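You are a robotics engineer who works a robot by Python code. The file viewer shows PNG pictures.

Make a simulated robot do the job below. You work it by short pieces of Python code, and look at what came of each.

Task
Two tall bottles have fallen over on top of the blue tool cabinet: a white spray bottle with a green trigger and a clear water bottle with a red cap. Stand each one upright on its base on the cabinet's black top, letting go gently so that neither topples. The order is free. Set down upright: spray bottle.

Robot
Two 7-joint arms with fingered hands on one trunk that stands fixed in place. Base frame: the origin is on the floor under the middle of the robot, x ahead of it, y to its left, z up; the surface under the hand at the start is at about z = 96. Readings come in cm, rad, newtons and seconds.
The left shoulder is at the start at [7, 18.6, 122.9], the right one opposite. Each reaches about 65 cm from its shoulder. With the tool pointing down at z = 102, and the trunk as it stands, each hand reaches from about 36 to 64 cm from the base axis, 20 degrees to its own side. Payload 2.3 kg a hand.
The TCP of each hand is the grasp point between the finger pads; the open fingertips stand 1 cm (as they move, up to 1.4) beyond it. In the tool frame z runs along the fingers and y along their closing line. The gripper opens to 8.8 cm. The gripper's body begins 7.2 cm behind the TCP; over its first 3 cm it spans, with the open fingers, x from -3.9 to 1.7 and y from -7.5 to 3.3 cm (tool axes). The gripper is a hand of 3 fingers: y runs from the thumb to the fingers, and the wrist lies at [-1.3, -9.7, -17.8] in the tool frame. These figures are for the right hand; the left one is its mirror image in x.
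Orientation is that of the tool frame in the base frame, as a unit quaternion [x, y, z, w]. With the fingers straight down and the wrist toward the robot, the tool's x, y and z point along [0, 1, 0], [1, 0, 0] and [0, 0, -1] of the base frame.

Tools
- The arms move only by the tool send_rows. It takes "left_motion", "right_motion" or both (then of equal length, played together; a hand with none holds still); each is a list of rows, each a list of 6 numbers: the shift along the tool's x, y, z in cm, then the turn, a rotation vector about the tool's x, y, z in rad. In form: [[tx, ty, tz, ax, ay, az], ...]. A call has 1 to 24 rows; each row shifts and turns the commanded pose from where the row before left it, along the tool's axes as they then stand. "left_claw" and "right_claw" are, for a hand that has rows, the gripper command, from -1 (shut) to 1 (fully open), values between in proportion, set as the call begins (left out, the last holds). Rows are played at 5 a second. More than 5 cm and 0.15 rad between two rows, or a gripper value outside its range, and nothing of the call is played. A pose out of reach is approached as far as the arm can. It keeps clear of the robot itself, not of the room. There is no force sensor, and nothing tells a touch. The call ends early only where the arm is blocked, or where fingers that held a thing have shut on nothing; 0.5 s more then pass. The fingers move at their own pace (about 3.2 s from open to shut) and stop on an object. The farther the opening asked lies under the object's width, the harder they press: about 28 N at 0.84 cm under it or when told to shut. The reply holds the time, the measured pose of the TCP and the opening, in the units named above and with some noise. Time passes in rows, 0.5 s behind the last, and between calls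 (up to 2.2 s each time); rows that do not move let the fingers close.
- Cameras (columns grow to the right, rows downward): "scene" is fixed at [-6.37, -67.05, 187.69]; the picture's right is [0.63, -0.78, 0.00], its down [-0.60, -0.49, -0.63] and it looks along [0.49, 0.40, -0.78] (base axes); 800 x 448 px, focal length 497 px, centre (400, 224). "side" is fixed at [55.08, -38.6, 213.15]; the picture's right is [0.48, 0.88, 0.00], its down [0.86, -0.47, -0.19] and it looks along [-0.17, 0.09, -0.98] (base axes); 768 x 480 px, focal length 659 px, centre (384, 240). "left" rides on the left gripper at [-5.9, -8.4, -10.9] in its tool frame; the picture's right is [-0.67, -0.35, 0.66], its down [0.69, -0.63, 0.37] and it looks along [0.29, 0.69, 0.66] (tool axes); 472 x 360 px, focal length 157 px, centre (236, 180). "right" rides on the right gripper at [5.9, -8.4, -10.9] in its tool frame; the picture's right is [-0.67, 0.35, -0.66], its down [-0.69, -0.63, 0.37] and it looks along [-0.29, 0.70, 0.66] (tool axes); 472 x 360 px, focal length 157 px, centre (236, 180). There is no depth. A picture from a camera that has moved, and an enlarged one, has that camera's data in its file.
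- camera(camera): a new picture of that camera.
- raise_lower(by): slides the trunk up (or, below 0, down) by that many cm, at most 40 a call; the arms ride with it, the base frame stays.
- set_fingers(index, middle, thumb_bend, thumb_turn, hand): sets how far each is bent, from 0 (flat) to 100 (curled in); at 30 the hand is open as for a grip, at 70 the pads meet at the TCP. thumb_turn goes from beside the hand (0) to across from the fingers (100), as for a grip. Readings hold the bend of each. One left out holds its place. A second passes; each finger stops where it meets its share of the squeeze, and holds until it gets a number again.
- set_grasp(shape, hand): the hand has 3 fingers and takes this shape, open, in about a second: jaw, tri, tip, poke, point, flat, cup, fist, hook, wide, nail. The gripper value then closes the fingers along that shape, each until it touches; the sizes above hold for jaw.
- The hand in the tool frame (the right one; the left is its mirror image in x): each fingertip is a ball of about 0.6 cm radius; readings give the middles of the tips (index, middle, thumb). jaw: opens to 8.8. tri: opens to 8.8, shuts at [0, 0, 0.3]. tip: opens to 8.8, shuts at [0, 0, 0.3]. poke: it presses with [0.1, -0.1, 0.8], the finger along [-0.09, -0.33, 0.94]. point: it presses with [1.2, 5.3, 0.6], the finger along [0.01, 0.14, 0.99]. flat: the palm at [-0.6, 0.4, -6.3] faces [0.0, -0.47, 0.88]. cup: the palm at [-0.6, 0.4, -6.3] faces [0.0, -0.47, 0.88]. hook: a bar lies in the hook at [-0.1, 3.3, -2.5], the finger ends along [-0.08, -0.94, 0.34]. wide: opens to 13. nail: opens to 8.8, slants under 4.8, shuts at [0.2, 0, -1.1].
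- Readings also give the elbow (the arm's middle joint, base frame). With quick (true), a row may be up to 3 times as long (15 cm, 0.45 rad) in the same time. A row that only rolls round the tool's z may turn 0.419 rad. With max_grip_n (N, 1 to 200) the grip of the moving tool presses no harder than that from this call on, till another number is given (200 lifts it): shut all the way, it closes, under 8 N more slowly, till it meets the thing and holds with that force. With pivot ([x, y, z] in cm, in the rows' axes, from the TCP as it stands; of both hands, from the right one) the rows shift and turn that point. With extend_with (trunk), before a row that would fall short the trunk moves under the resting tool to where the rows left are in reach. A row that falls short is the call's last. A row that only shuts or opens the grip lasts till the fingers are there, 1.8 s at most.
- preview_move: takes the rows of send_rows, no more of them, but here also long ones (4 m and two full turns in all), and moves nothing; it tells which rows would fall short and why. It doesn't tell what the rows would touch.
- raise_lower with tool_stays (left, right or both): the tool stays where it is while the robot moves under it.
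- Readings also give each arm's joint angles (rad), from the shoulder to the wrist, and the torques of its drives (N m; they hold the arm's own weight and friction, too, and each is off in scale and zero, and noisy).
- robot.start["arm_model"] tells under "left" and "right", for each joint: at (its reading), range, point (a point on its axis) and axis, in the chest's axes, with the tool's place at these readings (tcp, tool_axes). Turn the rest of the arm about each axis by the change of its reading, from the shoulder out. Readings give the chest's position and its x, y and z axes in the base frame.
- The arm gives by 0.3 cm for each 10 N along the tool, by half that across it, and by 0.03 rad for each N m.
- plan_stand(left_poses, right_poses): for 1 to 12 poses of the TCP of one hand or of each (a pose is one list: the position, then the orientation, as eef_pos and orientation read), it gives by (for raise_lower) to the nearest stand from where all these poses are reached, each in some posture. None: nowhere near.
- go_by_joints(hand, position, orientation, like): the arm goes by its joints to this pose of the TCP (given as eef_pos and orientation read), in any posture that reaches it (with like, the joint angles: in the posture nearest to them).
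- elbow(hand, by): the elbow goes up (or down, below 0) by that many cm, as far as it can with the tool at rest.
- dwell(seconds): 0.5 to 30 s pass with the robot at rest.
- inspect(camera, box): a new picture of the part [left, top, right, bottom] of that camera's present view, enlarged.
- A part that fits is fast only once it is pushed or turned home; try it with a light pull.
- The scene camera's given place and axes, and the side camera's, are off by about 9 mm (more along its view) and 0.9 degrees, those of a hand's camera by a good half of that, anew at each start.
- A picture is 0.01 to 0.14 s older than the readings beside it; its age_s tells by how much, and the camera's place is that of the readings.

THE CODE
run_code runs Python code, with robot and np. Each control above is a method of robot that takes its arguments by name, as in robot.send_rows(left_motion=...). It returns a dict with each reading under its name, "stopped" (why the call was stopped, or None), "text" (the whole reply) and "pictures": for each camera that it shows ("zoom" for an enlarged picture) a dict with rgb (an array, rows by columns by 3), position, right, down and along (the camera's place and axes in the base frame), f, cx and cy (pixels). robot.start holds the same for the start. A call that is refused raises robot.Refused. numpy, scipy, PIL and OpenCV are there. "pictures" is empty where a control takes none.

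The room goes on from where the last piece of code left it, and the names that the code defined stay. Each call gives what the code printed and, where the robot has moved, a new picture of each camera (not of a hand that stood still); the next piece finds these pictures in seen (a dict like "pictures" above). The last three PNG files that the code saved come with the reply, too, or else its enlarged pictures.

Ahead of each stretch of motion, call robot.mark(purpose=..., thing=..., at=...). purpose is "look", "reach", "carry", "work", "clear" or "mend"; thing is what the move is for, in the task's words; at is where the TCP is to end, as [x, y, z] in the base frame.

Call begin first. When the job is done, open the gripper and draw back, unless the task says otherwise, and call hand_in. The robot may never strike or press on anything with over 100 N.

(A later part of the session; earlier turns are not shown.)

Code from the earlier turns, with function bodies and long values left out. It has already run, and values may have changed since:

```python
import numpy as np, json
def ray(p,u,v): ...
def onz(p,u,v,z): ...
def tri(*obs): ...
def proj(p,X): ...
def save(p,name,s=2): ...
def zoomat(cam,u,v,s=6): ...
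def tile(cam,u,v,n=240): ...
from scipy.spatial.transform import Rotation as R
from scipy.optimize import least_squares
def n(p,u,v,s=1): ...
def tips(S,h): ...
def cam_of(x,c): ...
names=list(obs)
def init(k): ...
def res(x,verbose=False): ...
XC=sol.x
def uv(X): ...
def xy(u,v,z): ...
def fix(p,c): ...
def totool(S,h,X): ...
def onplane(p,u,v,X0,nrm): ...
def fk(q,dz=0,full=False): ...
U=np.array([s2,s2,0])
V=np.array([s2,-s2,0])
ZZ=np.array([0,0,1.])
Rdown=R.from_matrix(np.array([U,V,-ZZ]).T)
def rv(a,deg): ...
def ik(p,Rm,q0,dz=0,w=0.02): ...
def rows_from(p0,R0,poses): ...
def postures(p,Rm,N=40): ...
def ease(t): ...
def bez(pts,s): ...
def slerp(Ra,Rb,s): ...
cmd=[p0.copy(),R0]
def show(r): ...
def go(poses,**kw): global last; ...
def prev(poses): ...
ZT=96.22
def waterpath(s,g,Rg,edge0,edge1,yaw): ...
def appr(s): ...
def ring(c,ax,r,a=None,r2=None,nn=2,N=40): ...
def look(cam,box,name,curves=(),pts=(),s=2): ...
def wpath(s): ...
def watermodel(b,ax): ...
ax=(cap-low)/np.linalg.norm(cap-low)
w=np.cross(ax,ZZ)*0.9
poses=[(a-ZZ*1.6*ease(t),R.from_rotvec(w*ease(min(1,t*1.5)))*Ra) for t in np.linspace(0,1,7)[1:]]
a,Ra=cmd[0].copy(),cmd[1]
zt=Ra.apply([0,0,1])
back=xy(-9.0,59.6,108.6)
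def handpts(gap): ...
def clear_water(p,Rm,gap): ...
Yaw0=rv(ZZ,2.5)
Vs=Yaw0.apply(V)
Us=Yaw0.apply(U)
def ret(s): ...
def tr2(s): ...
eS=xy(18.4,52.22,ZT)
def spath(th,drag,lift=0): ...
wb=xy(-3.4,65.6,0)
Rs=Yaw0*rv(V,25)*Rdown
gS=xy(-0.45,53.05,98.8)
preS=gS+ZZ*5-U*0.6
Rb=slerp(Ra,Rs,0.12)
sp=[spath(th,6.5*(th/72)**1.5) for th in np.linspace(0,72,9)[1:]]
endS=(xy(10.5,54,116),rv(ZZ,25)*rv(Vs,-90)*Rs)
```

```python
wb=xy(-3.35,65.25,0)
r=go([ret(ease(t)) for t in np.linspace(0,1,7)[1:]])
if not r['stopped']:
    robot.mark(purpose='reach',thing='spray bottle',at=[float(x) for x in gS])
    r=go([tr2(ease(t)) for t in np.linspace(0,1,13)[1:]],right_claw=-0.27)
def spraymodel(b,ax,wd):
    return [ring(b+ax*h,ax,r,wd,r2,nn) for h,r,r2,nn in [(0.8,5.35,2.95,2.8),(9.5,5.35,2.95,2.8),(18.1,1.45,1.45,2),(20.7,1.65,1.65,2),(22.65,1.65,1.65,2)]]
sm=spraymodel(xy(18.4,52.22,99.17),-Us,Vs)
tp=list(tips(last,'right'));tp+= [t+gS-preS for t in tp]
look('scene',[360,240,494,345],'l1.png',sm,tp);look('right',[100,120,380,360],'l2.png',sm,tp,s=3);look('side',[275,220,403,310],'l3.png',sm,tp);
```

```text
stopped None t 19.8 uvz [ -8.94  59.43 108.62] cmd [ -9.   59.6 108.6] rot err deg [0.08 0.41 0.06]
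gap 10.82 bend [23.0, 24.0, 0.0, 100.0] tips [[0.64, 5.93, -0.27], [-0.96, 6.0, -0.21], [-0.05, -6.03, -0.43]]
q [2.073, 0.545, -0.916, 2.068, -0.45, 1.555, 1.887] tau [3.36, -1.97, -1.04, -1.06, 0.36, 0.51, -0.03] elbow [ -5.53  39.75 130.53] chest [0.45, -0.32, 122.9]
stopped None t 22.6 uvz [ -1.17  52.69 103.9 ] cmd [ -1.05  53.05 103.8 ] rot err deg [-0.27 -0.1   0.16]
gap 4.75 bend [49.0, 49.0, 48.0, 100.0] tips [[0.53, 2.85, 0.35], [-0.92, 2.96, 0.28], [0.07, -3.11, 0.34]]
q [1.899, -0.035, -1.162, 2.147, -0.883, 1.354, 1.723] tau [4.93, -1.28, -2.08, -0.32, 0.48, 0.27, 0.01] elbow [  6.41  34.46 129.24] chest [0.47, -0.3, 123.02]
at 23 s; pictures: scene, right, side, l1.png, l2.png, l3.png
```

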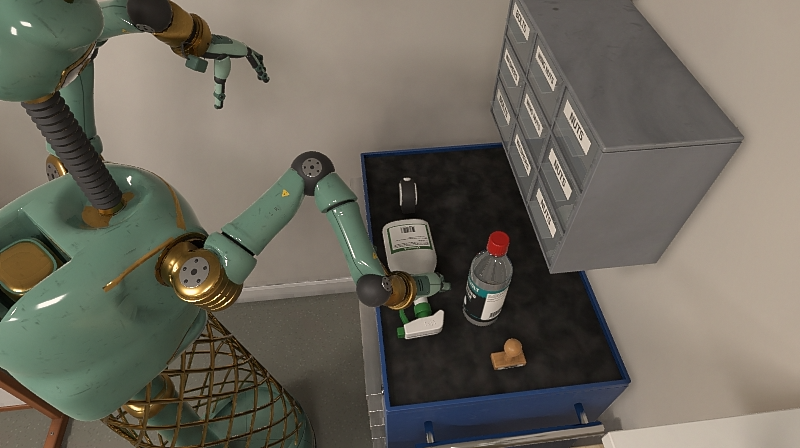

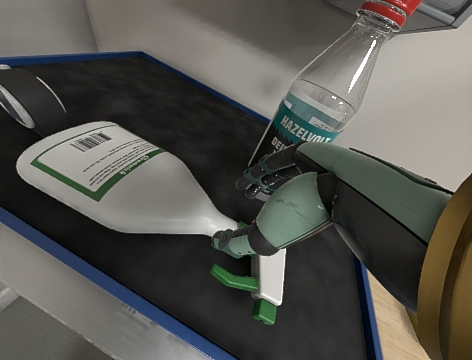

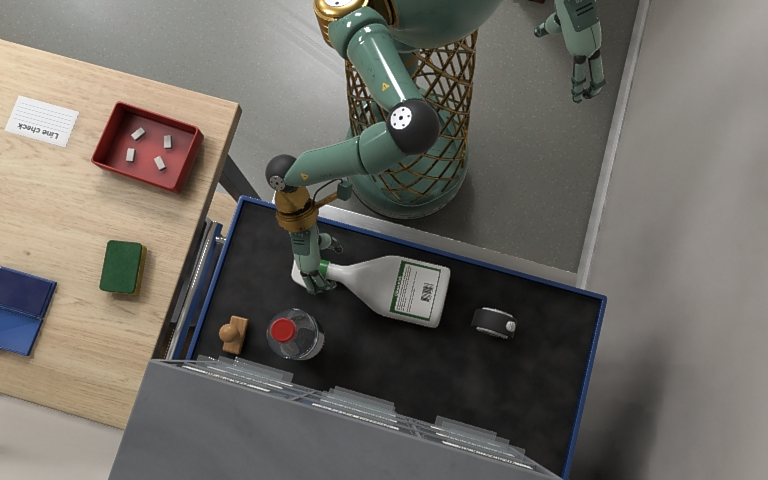

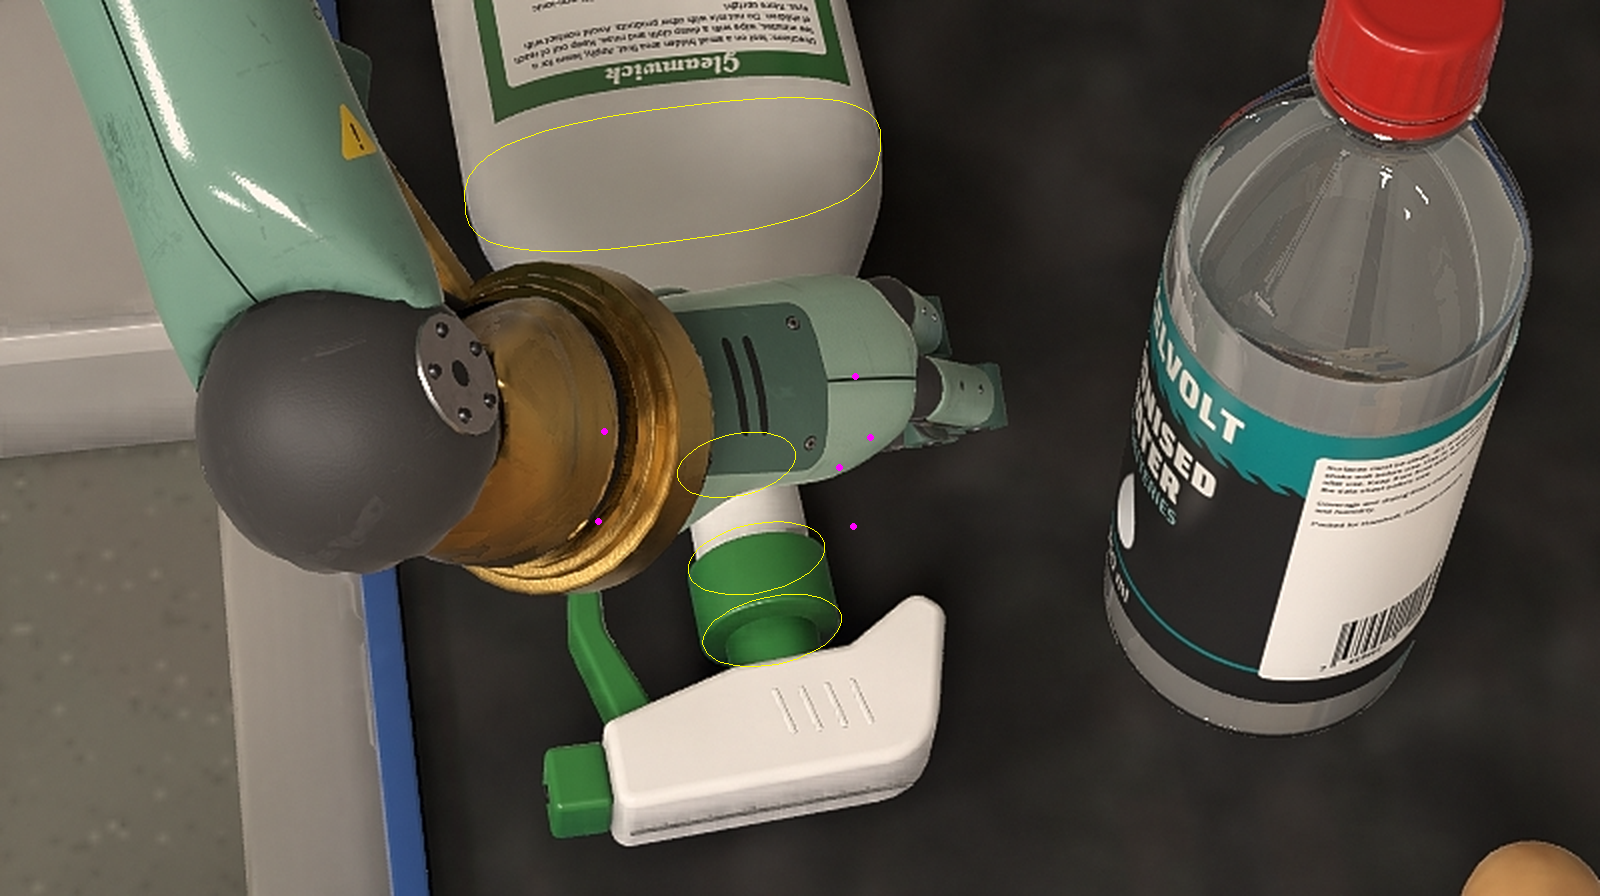

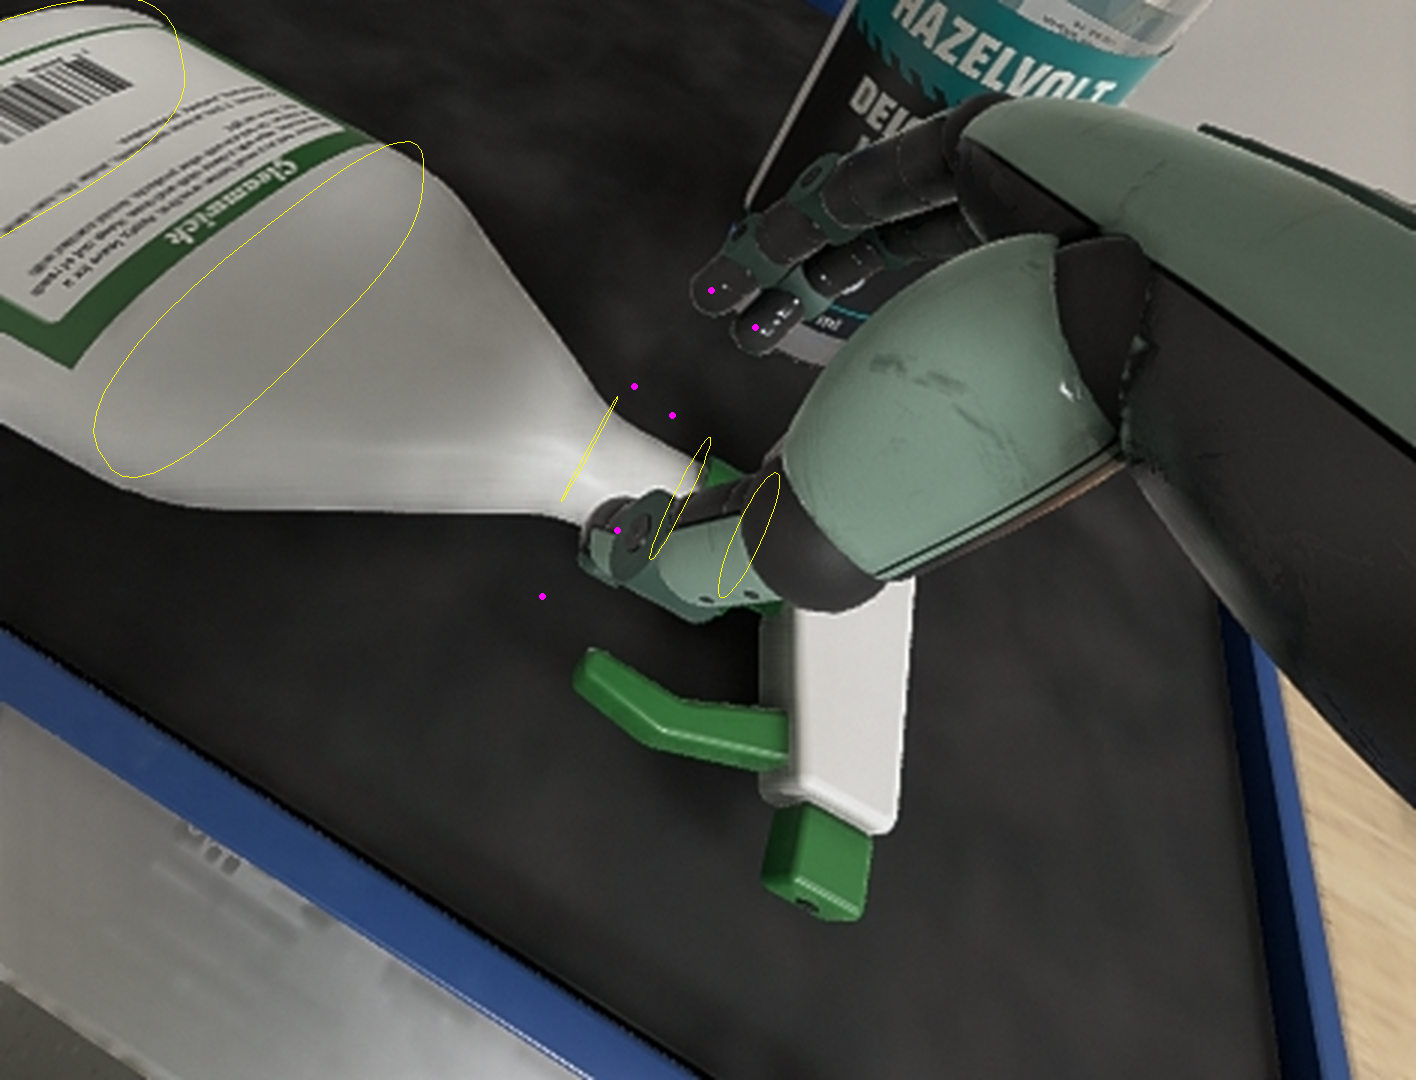

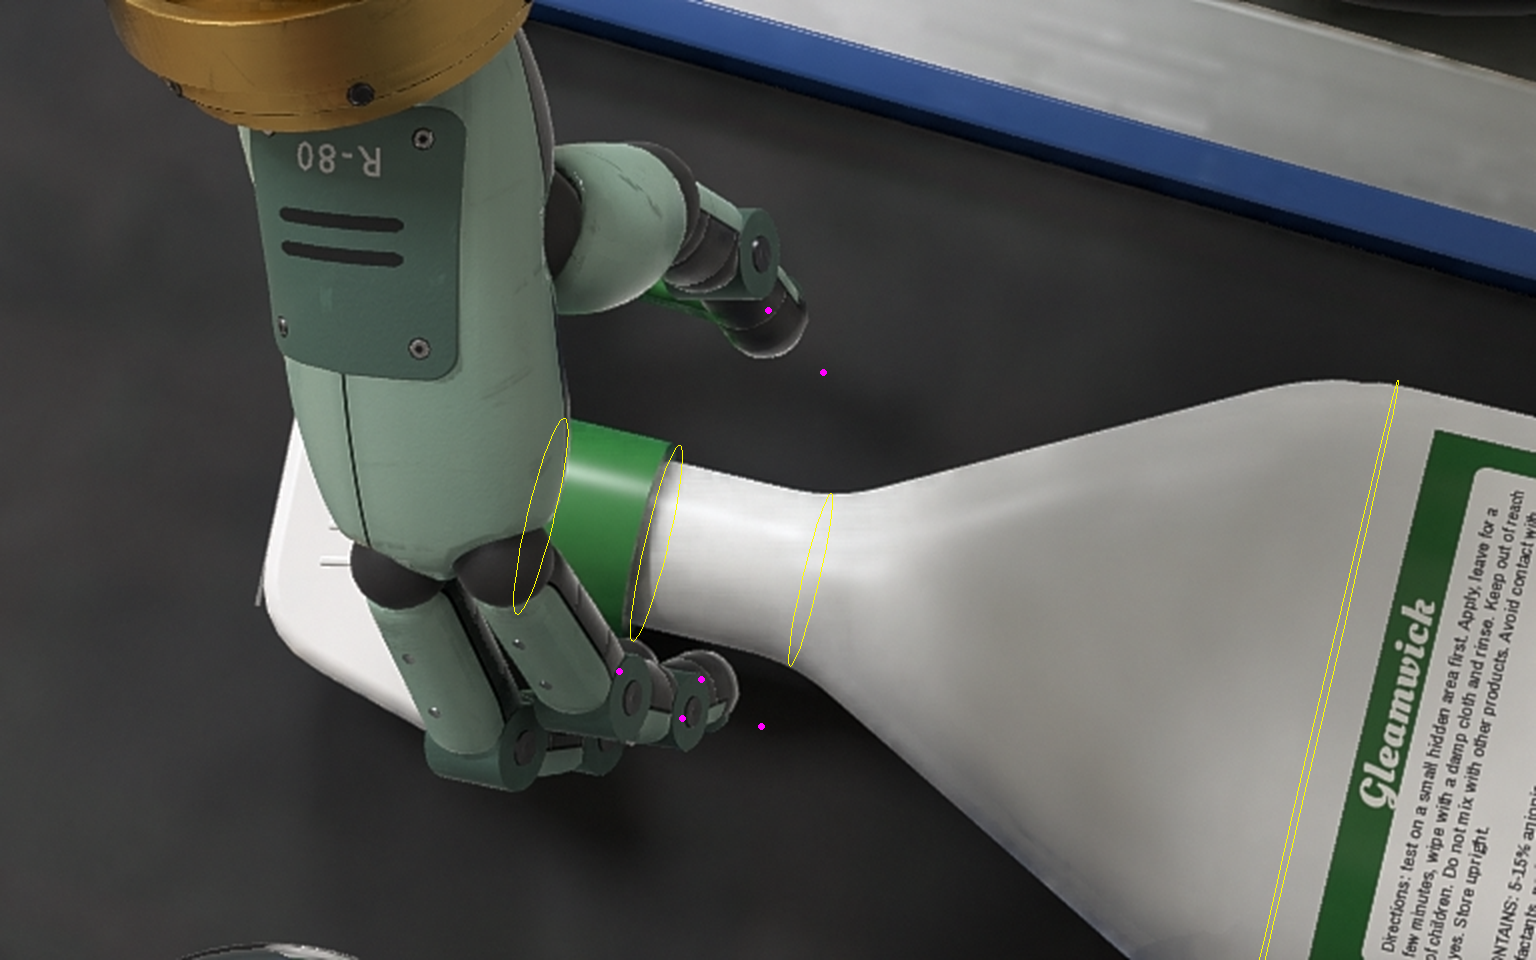

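```python
gS=xy(-0.35,53.42,98.85)
a=cmd[0].copy()
r=go([(a+(gS-a)*np.array([min(1,ease(t)*1.3)]*2+[ease(t)]),Rs) for t in np.linspace(0,1,7)[1:]],right_claw=-0.36)
if not r['stopped'] and np.linalg.norm(np.array(r['right_eef_pos'])-gS)<0.6:
    r=go([(gS,Rs)],right_claw=-1)
tp=list(tips(last,'right'))
look('scene',[360,240,494,345],'l1.png',sm,tp);look('right',[100,120,380,360],'l2.png',sm,tp,s=3);look('side',[275,220,403,310],'l3.png',sm,tp);
```

```text
stopped None t 24.1 uvz [-0.49 53.24 98.87] cmd [-0.35 53.42 98.85] rot err deg [-0.15  0.04 -0.07]
gap 4.03 bend [51.0, 51.0, 52.0, 100.0] tips [[0.49, 2.77, 0.32], [-0.92, 2.72, 0.3], [0.03, -2.68, 0.33]]
q [1.754, 0.007, -1.03, 2.056, -0.709, 1.321, 1.672] tau [5.22, -0.71, -2.14, -0.23, 0.39, 0.16, 0.02] elbow [  6.43  35.54 125.72] chest [0.48, -0.31, 123.0]
stopped None t 25.9 uvz [-0.49 53.22 98.84] cmd [-0.35 53.42 98.85] rot err deg [-0.15  0.04 -0.07]
gap 2.19 bend [60.0, 61.0, 58.0, 100.0] tips [[0.5, 1.68, 0.32], [-1.07, 1.58, 0.42], [-0.04, -1.86, 0.25]]
q [1.754, 0.007, -1.03, 2.056, -0.709, 1.321, 1.67] tau [5.38, -0.34, -2.54, -0.78, 0.71, 0.37, 0.08] elbow [  6.43  35.54 125.72] chest [0.48, -0.32, 123.0]
at 26 s; pictures: scene, right, side, l1.png, l2.png, l3.png
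```

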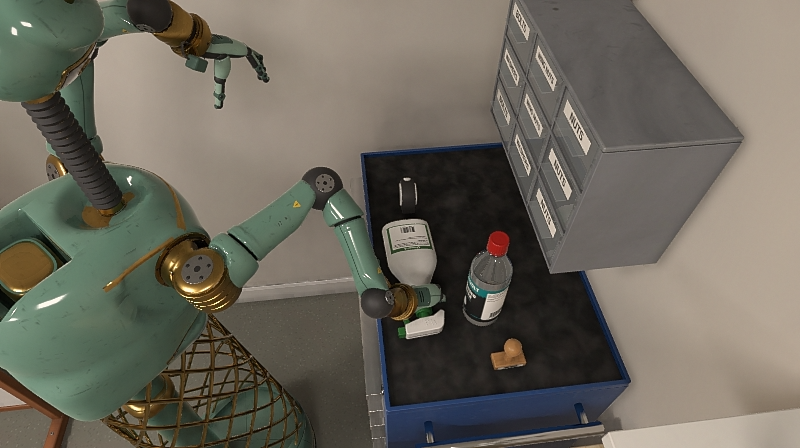

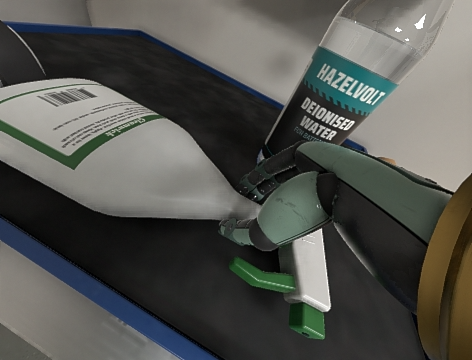

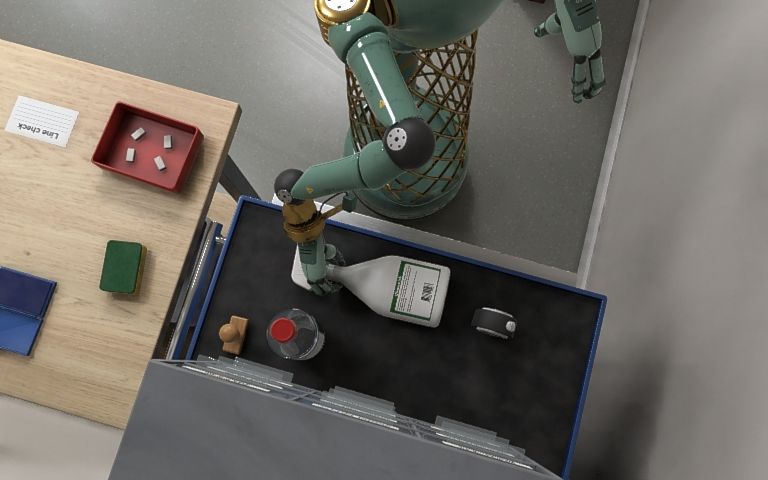

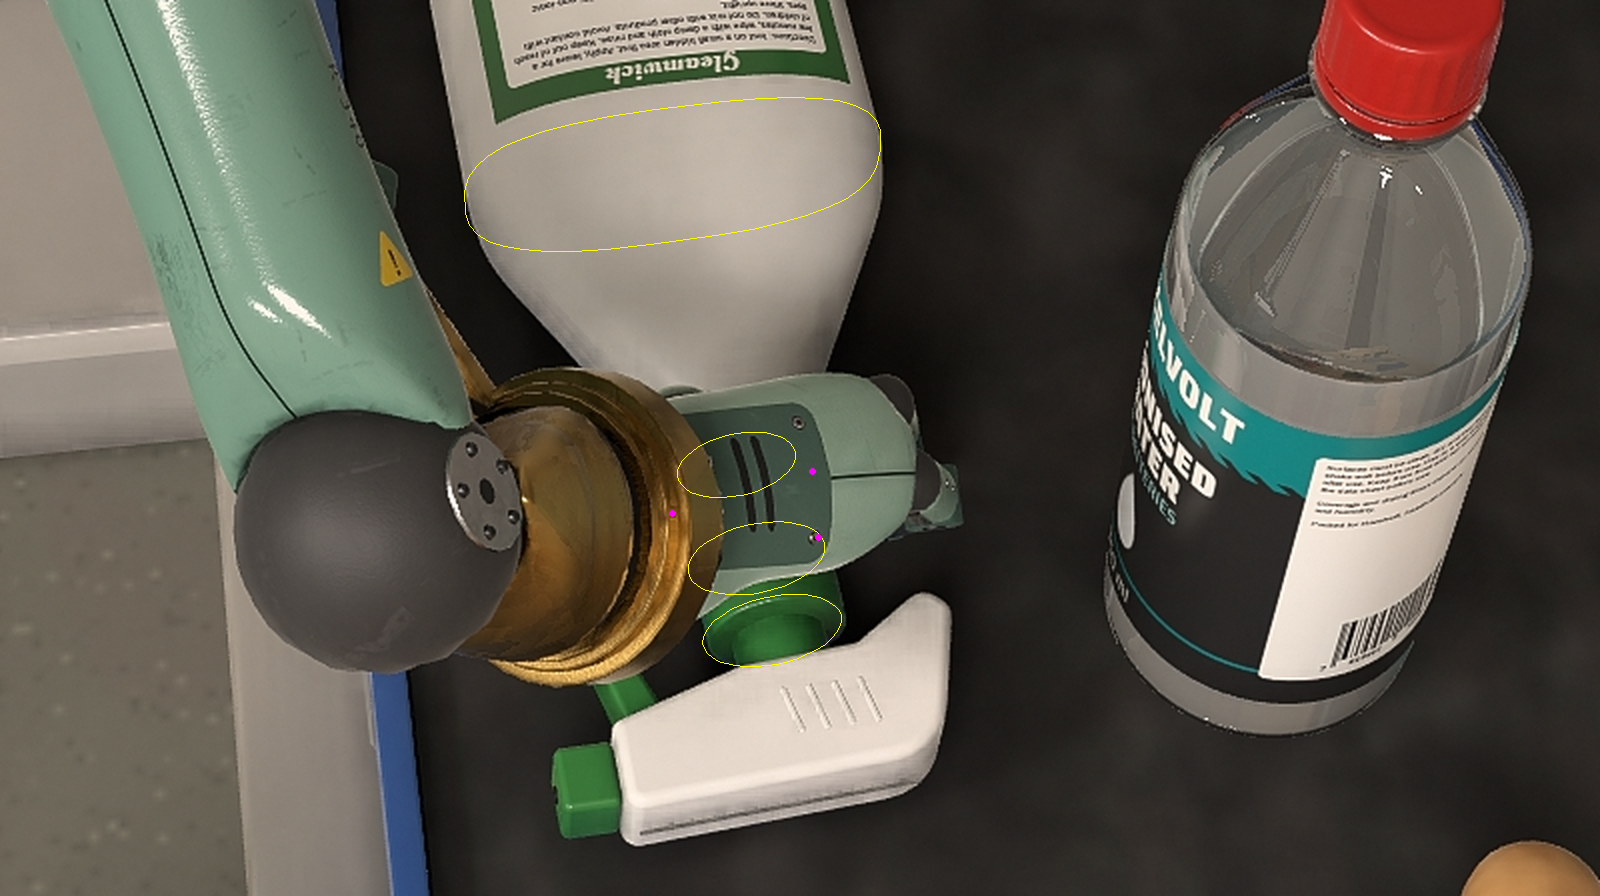

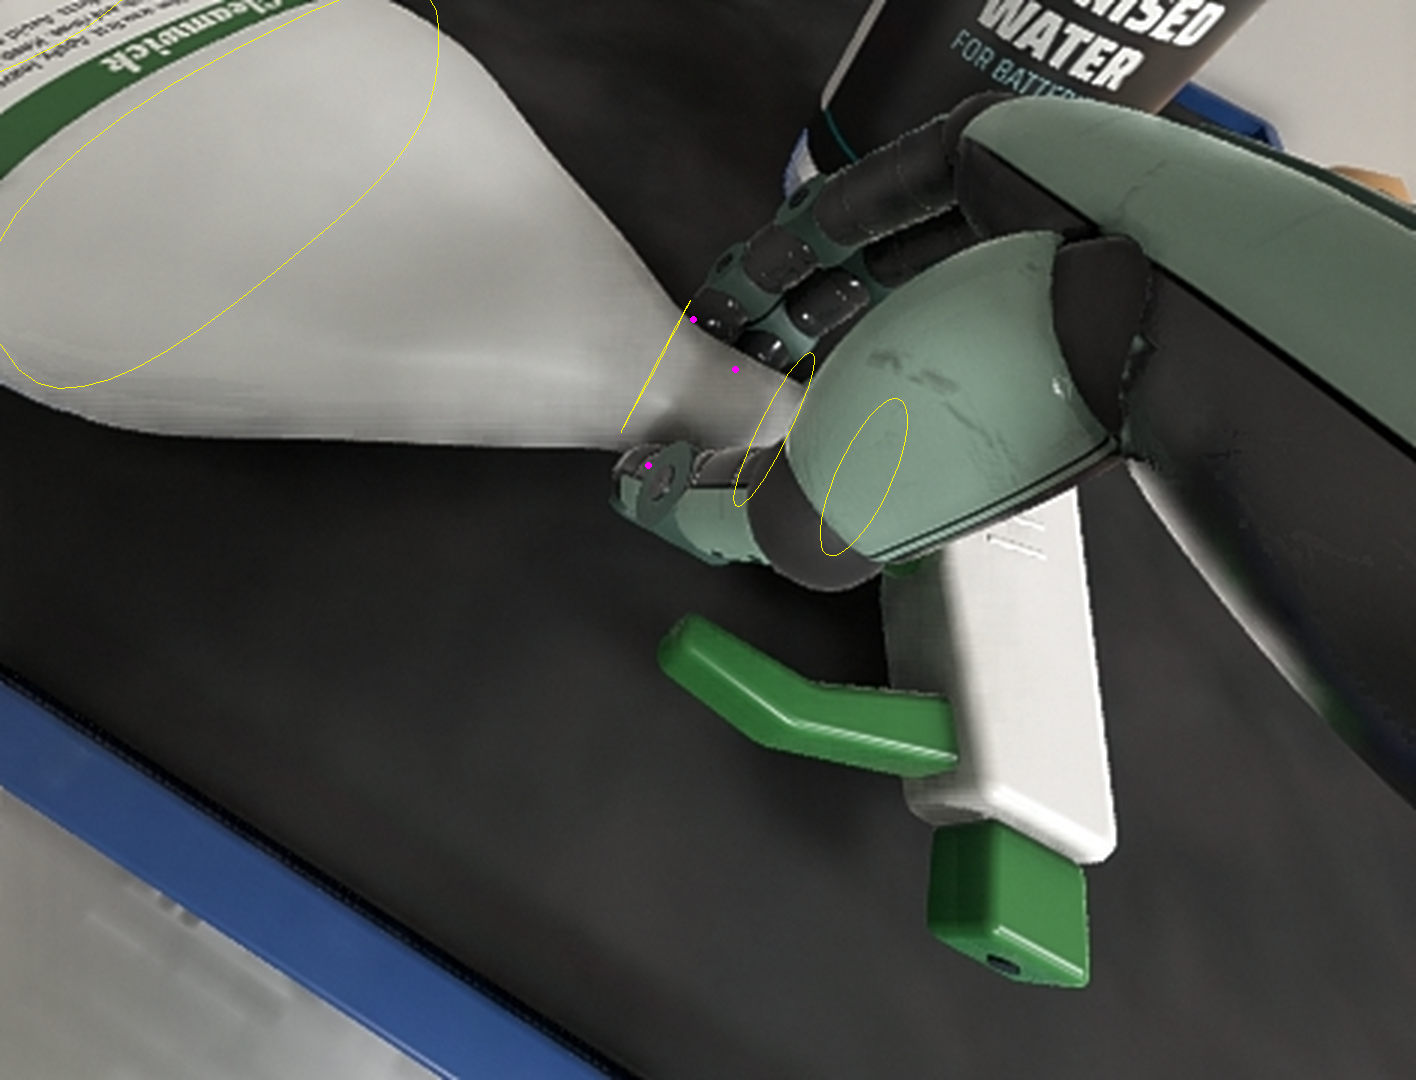

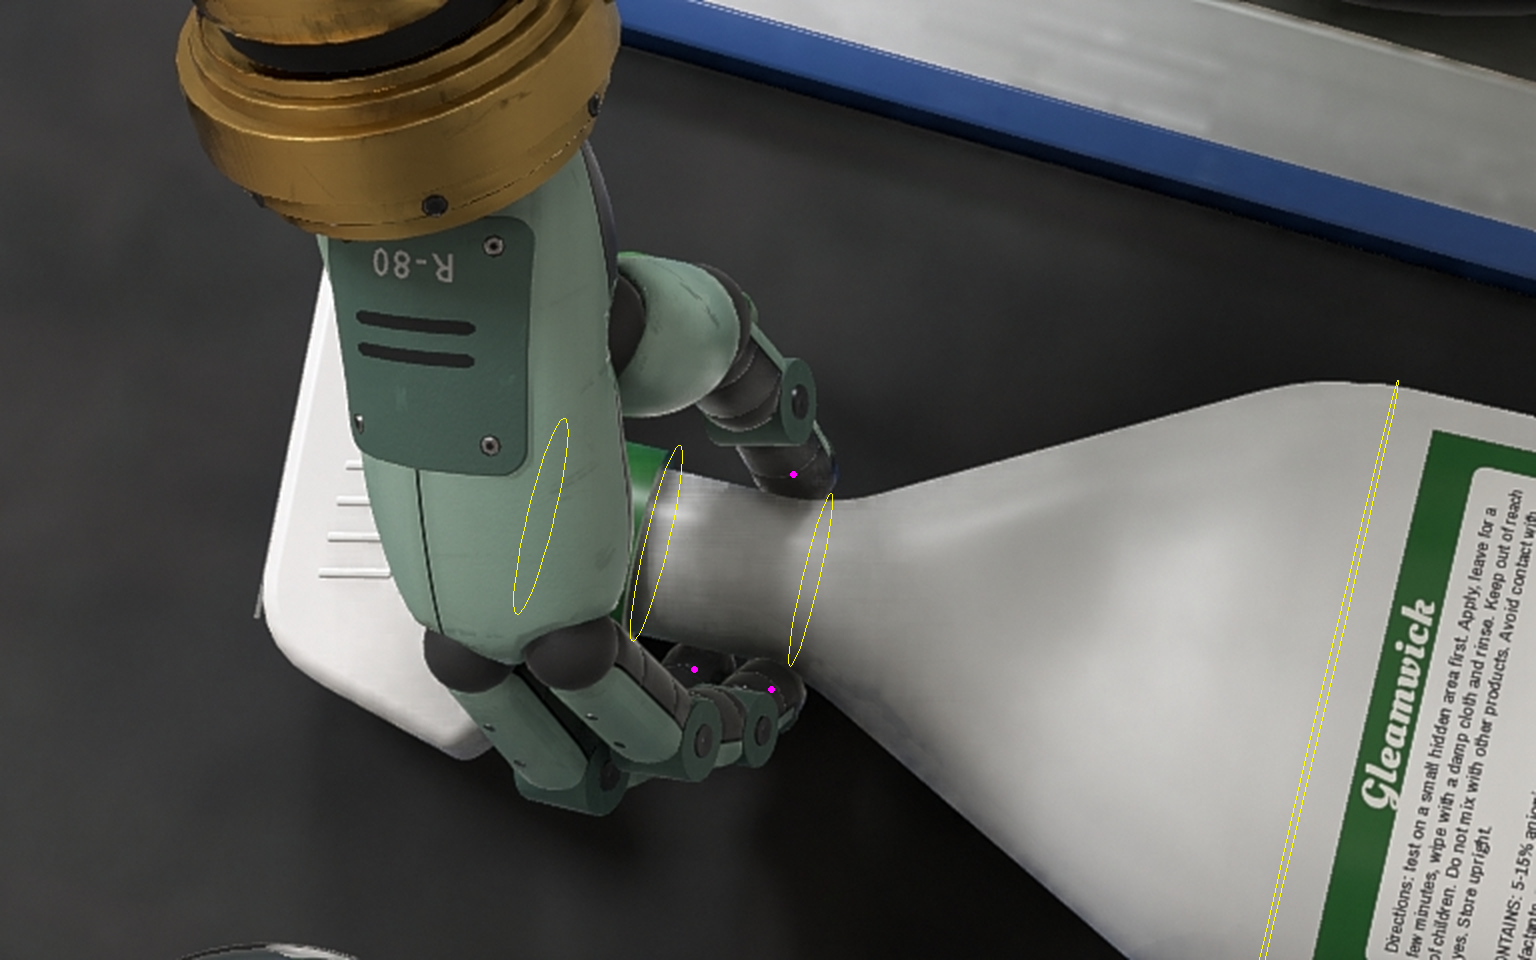

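```python
eS=xy(18.5,52.4,ZT)
def spath2(th):
    t=np.radians(th); return spath(th,6.0*(th/68)**1.5,-0.4*(np.sin(t)+np.cos(t)-1))
poses=[spath2(68*ease(t)) for t in np.linspace(0,1,19)[1:]]
prev(poses)
txt=robot.preview_move(right_motion=rows_from(cmd[0],cmd[1],poses+[endS]))['text'];print(txt)
if txt.startswith('every row'):
    robot.mark(purpose='carry',thing='spray bottle',at=[float(x) for x in xy(10.5,54,115.2)])
    r=go(poses)
pg=xy(-0.49,53.22,98.84)
sbT=Rs.inv().apply(xy(18.4,52.2,99.17)-pg);saT=Rs.inv().apply(rv(ZZ,-0.5).apply(-Us));swT=Rs.inv().apply(Vs)
pm=np.array(last['right_eef_pos']);Rm=R.from_quat(last['right_orientation'])
sm=spraymodel(pm+Rm.apply(sbT),Rm.apply(saT),Rm.apply(swT))
L1=look('scene',[340,150,490,280],'l1.png',sm);L2=look('right',[0,40,400,360],'l2.png',sm,s=3);L3=look('side',[330,210,490,340],'l3.png',sm);
```

```text
max step 1.61 0.098
every row is in reach
right fingertips at the last pose, as now bent (base frame): [[44.2, -32.9, 114.0], [43.4, -33.7, 114.9], [41.4, -30.7, 114.4]]
every row is in reach
right fingertips at the last pose, as now bent (base frame): [[47.0, -31.3, 115.4], [46.7, -31.9, 116.7], [43.5, -30.3, 115.9]]
stopped None t 30.8 uvz [  7.95  52.99 114.64] cmd [  7.89  53.06 114.59] rot err deg [0.04 0.27 0.5 ]
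gap 2.02 bend [61.0, 62.0, 57.0, 100.0] tips [[0.27, 1.7, 0.38], [-0.92, 1.53, 0.3], [0.04, -1.93, 0.21]]
q [2.417, -0.098, -0.049, 1.44, -0.96, -1.133, 1.014] tau [6.6, -0.04, -0.96, -3.09, -0.79, -0.44, 0.03] elbow [  5.37  28.5  138.67] chest [0.64, -0.24, 123.03]
at 31 s; pictures: scene, right, side, l1.png, l2.png, l3.png
```

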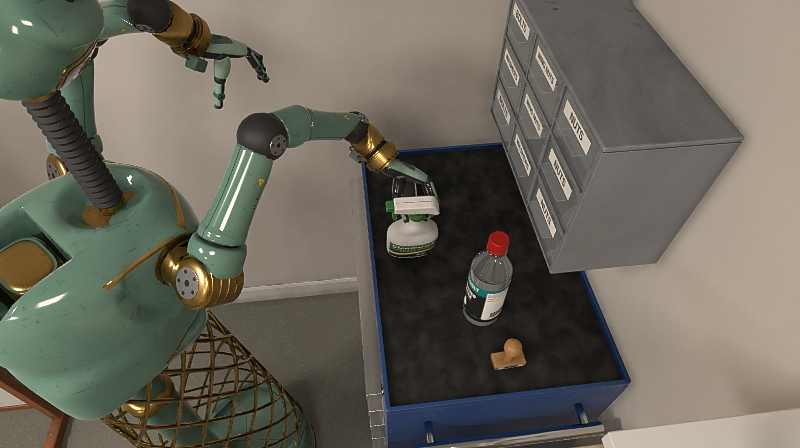

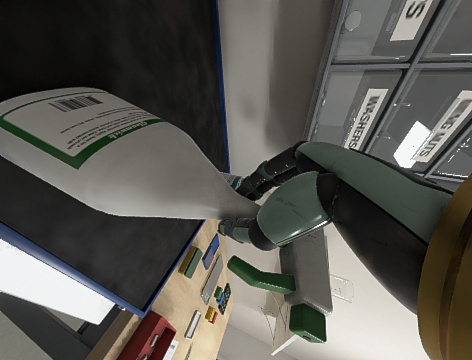

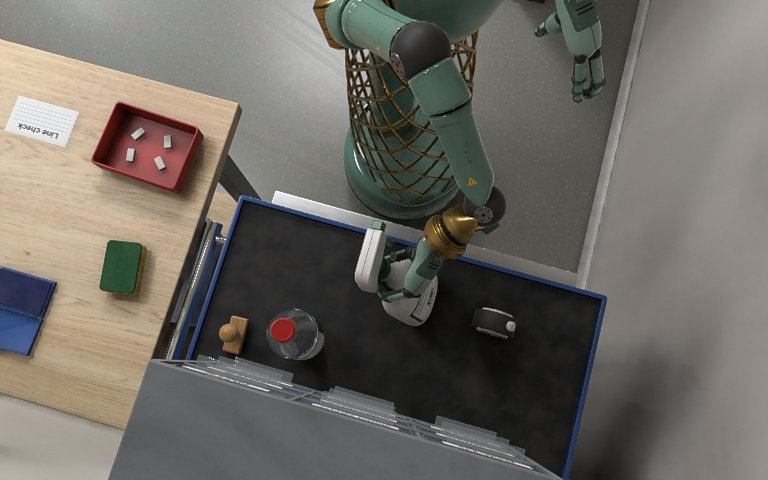

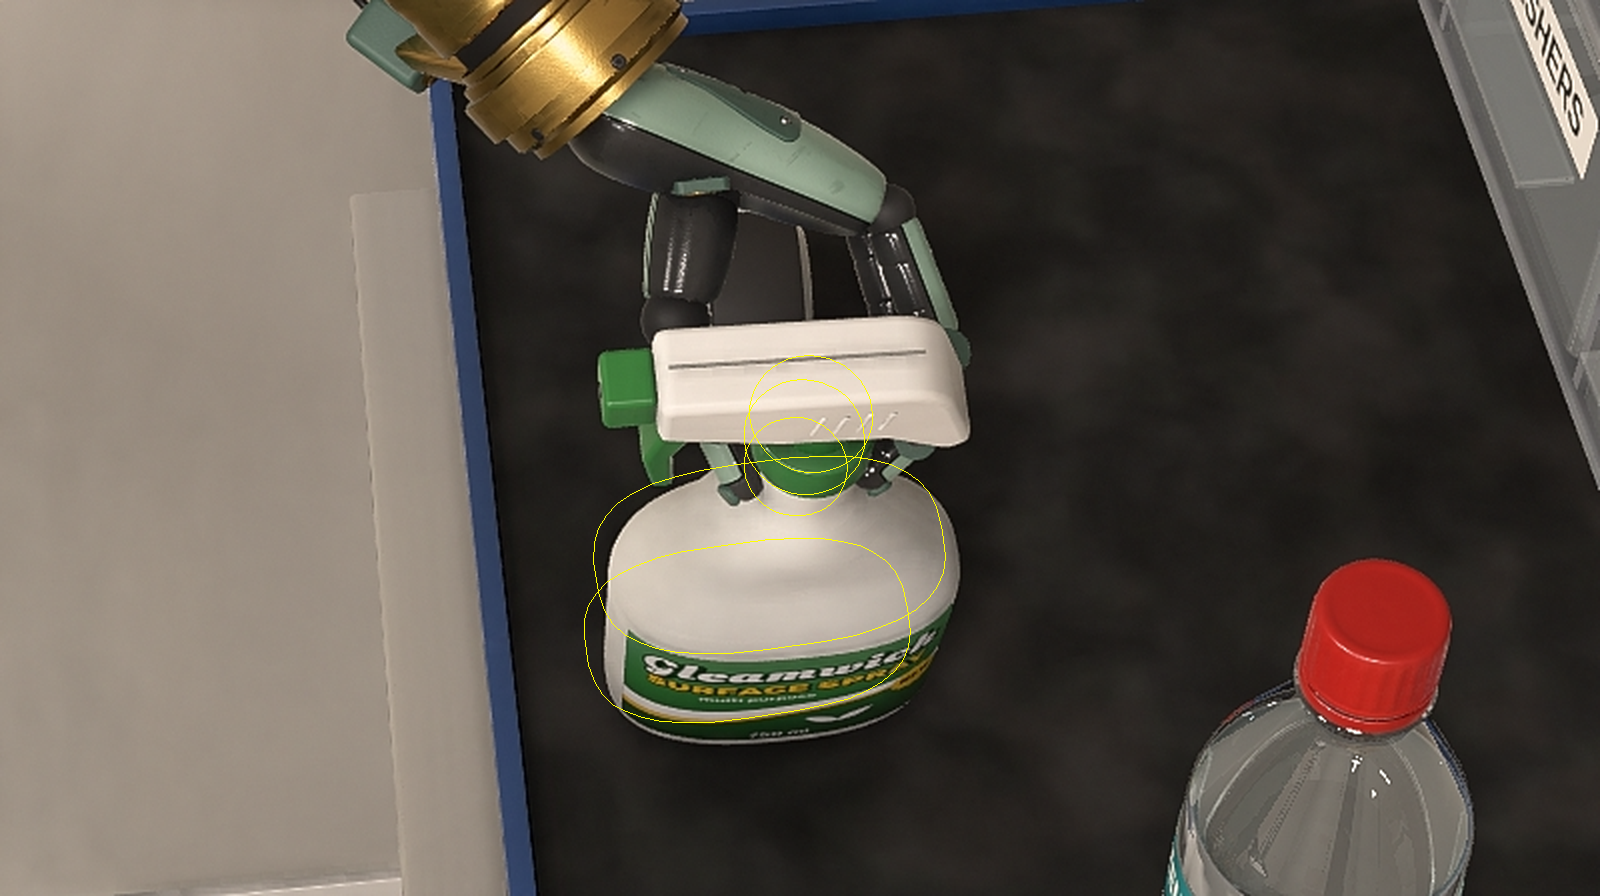

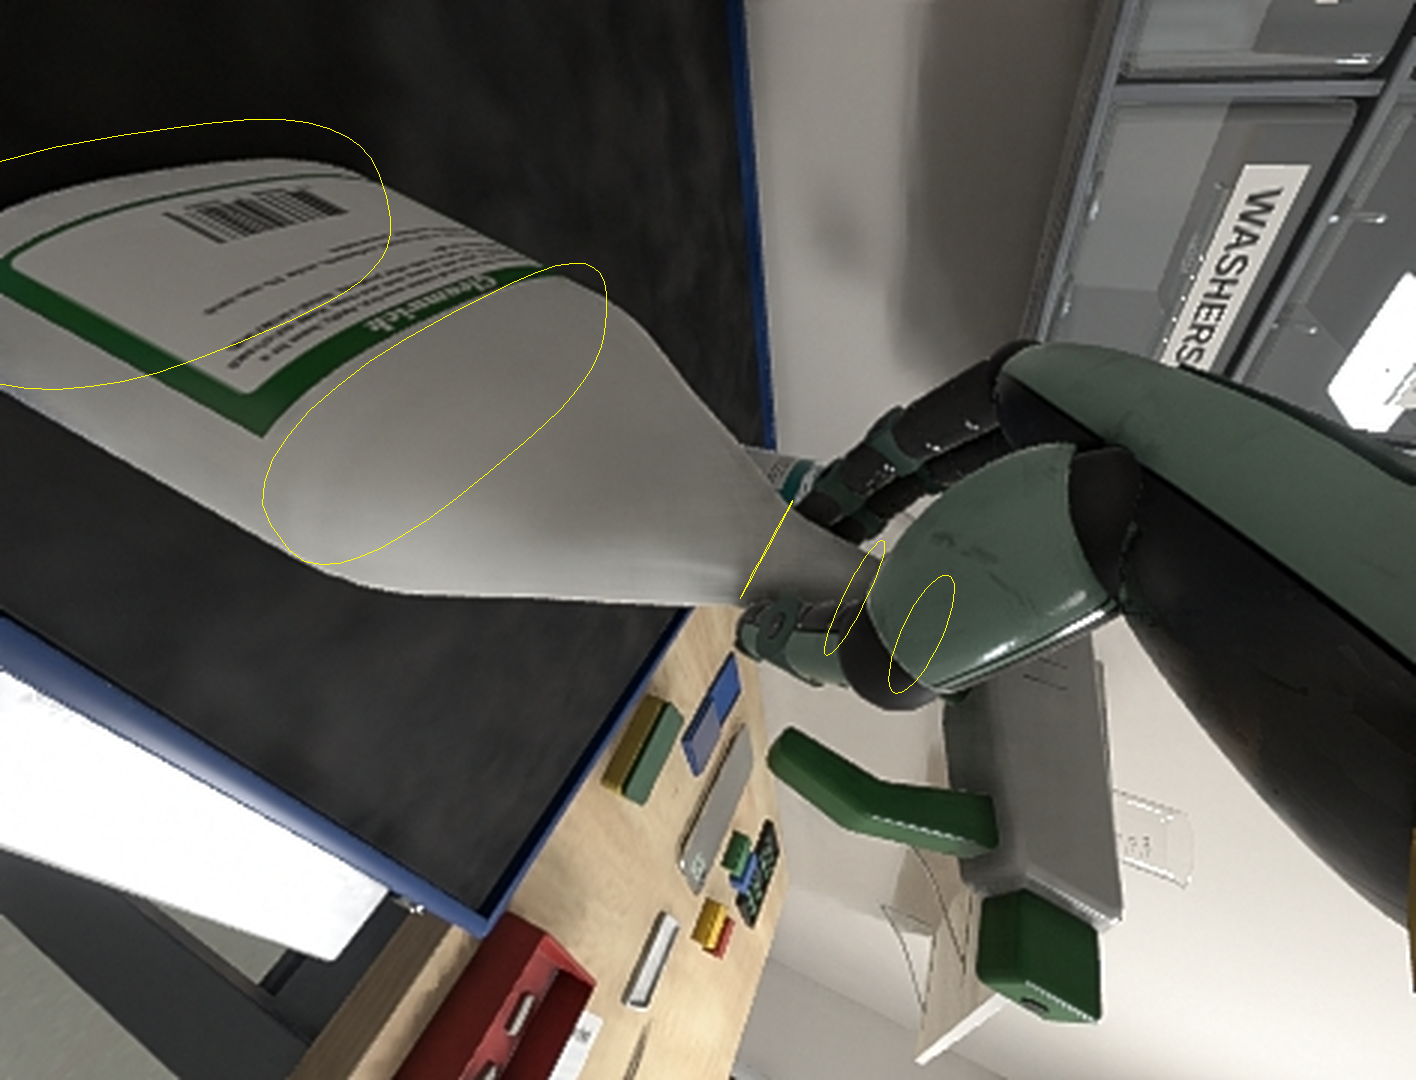

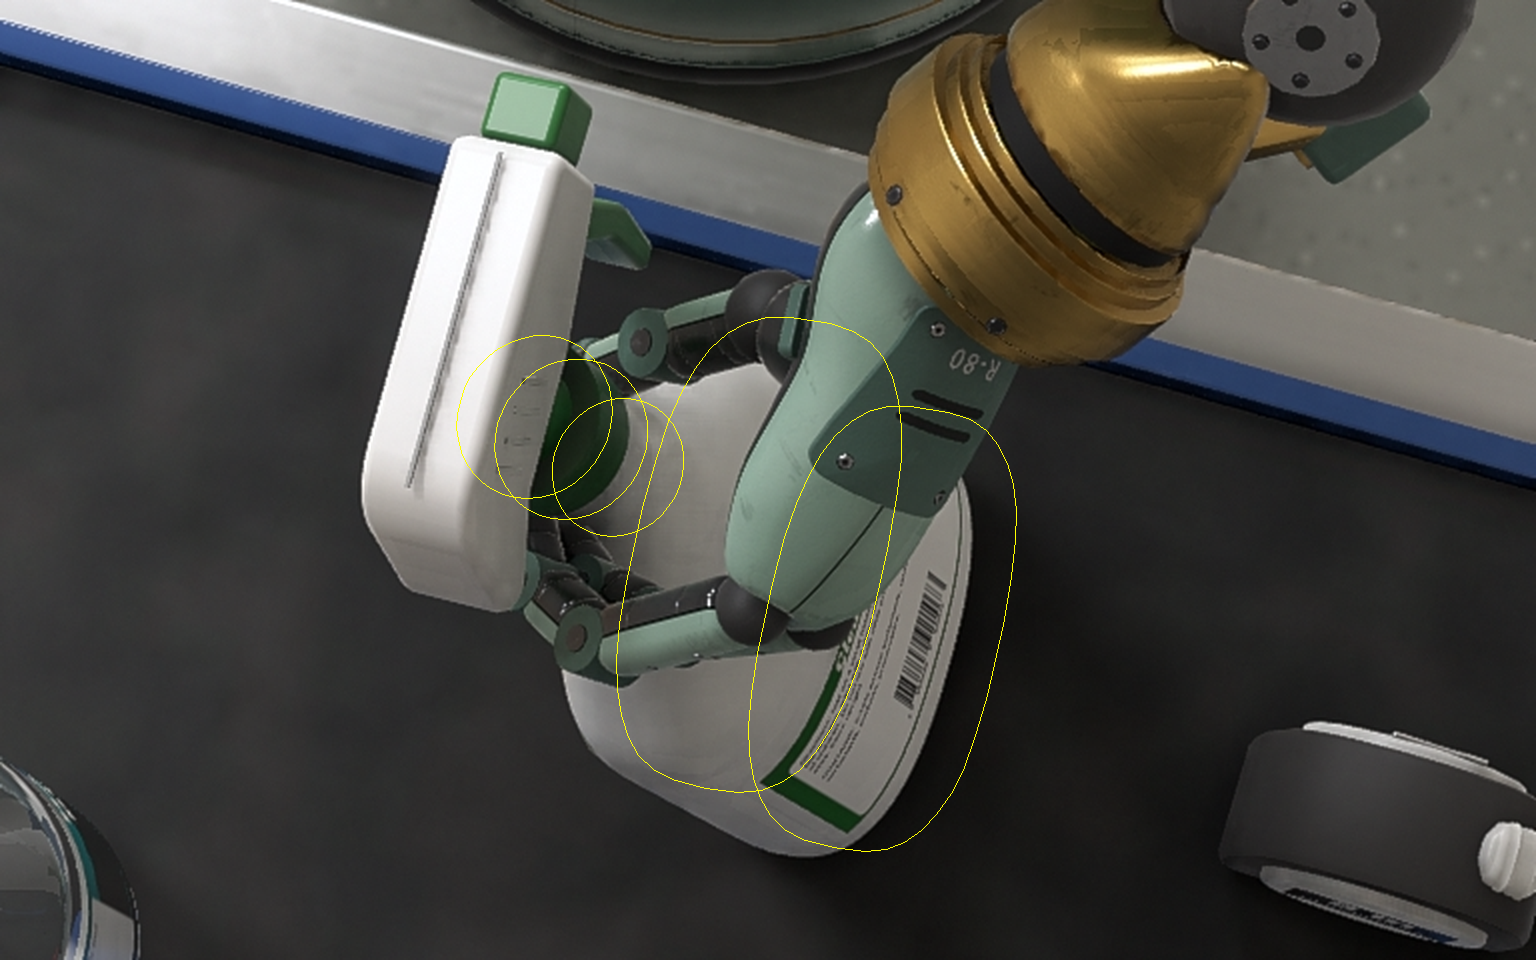

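```python
F={k:XC[24+3*j:27+3*j] for j,k in enumerate(names)}
F['noz']=xy(-7.8,48.18,99.24);F['col']=xy(-2.3,53.1,99.17)
sb0=xy(18.4,52.22,99.17)
def fitpose(ob,Q0,b0):
    def f(x):
        Q=R.from_rotvec(x[3:])*Q0;out=[]
        for k,p,u,v,wt in ob:
            X=b0+x[:3]+Q.apply(F[k]-sb0);o,d=ray(p,u,v);out+=list(wt*np.cross(X-o,d))
        return out
    s=least_squares(f,np.zeros(6));print('res',np.linalg.norm(np.reshape(s.fun,(-1,3)),axis=1))
    return R.from_rotvec(s.x[3:])*Q0,b0+s.x[:3]
ob=[('L1',L2,262/3,436/3,.6),('bc1',L2,218/3,243/3,.6),('bc2',L2,347/3,211/3,.6),('L2',L3,759/2,783/2,1),('L4',L3,849/2,833/2,1),('bc1',L3,932/2,571/2,1),('bc2',L3,893/2,702/2,1),
    ('noz',L3,537/2,118/2,1),('noz',L1,628/2,387/2,1),('col',L3,553/2,437/2,.6),('col',L1,810/2,440/2,.6)]
Q,b=fitpose(ob,Rm*Rs.inv(),pm+Rm.apply(sbT))
ax=Q.apply(-Us);print('base',uv(b),'axis',uv(ax),np.degrees(np.arccos(ax[2])),'wide',uv(Q.apply(Vs)),'grip h',(pm-b)@ax)
sm=spraymodel(b,ax,Q.apply(Vs))
look('scene',[340,150,490,280],'l1.png',sm);look('side',[330,210,490,340],'l3.png',sm);
```

```text
res [0.12 0.11 0.14 0.04 0.09 0.04 0.11 0.14 0.09 0.06 0.11]
base [14.32 52.75 96.83] axis [-0.34 -0.    0.94] 19.82293629478355 wide [0.01 1.   0.  ] grip h 18.91731316607867
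at 31 s; pictures: l1.png, l3.png
```

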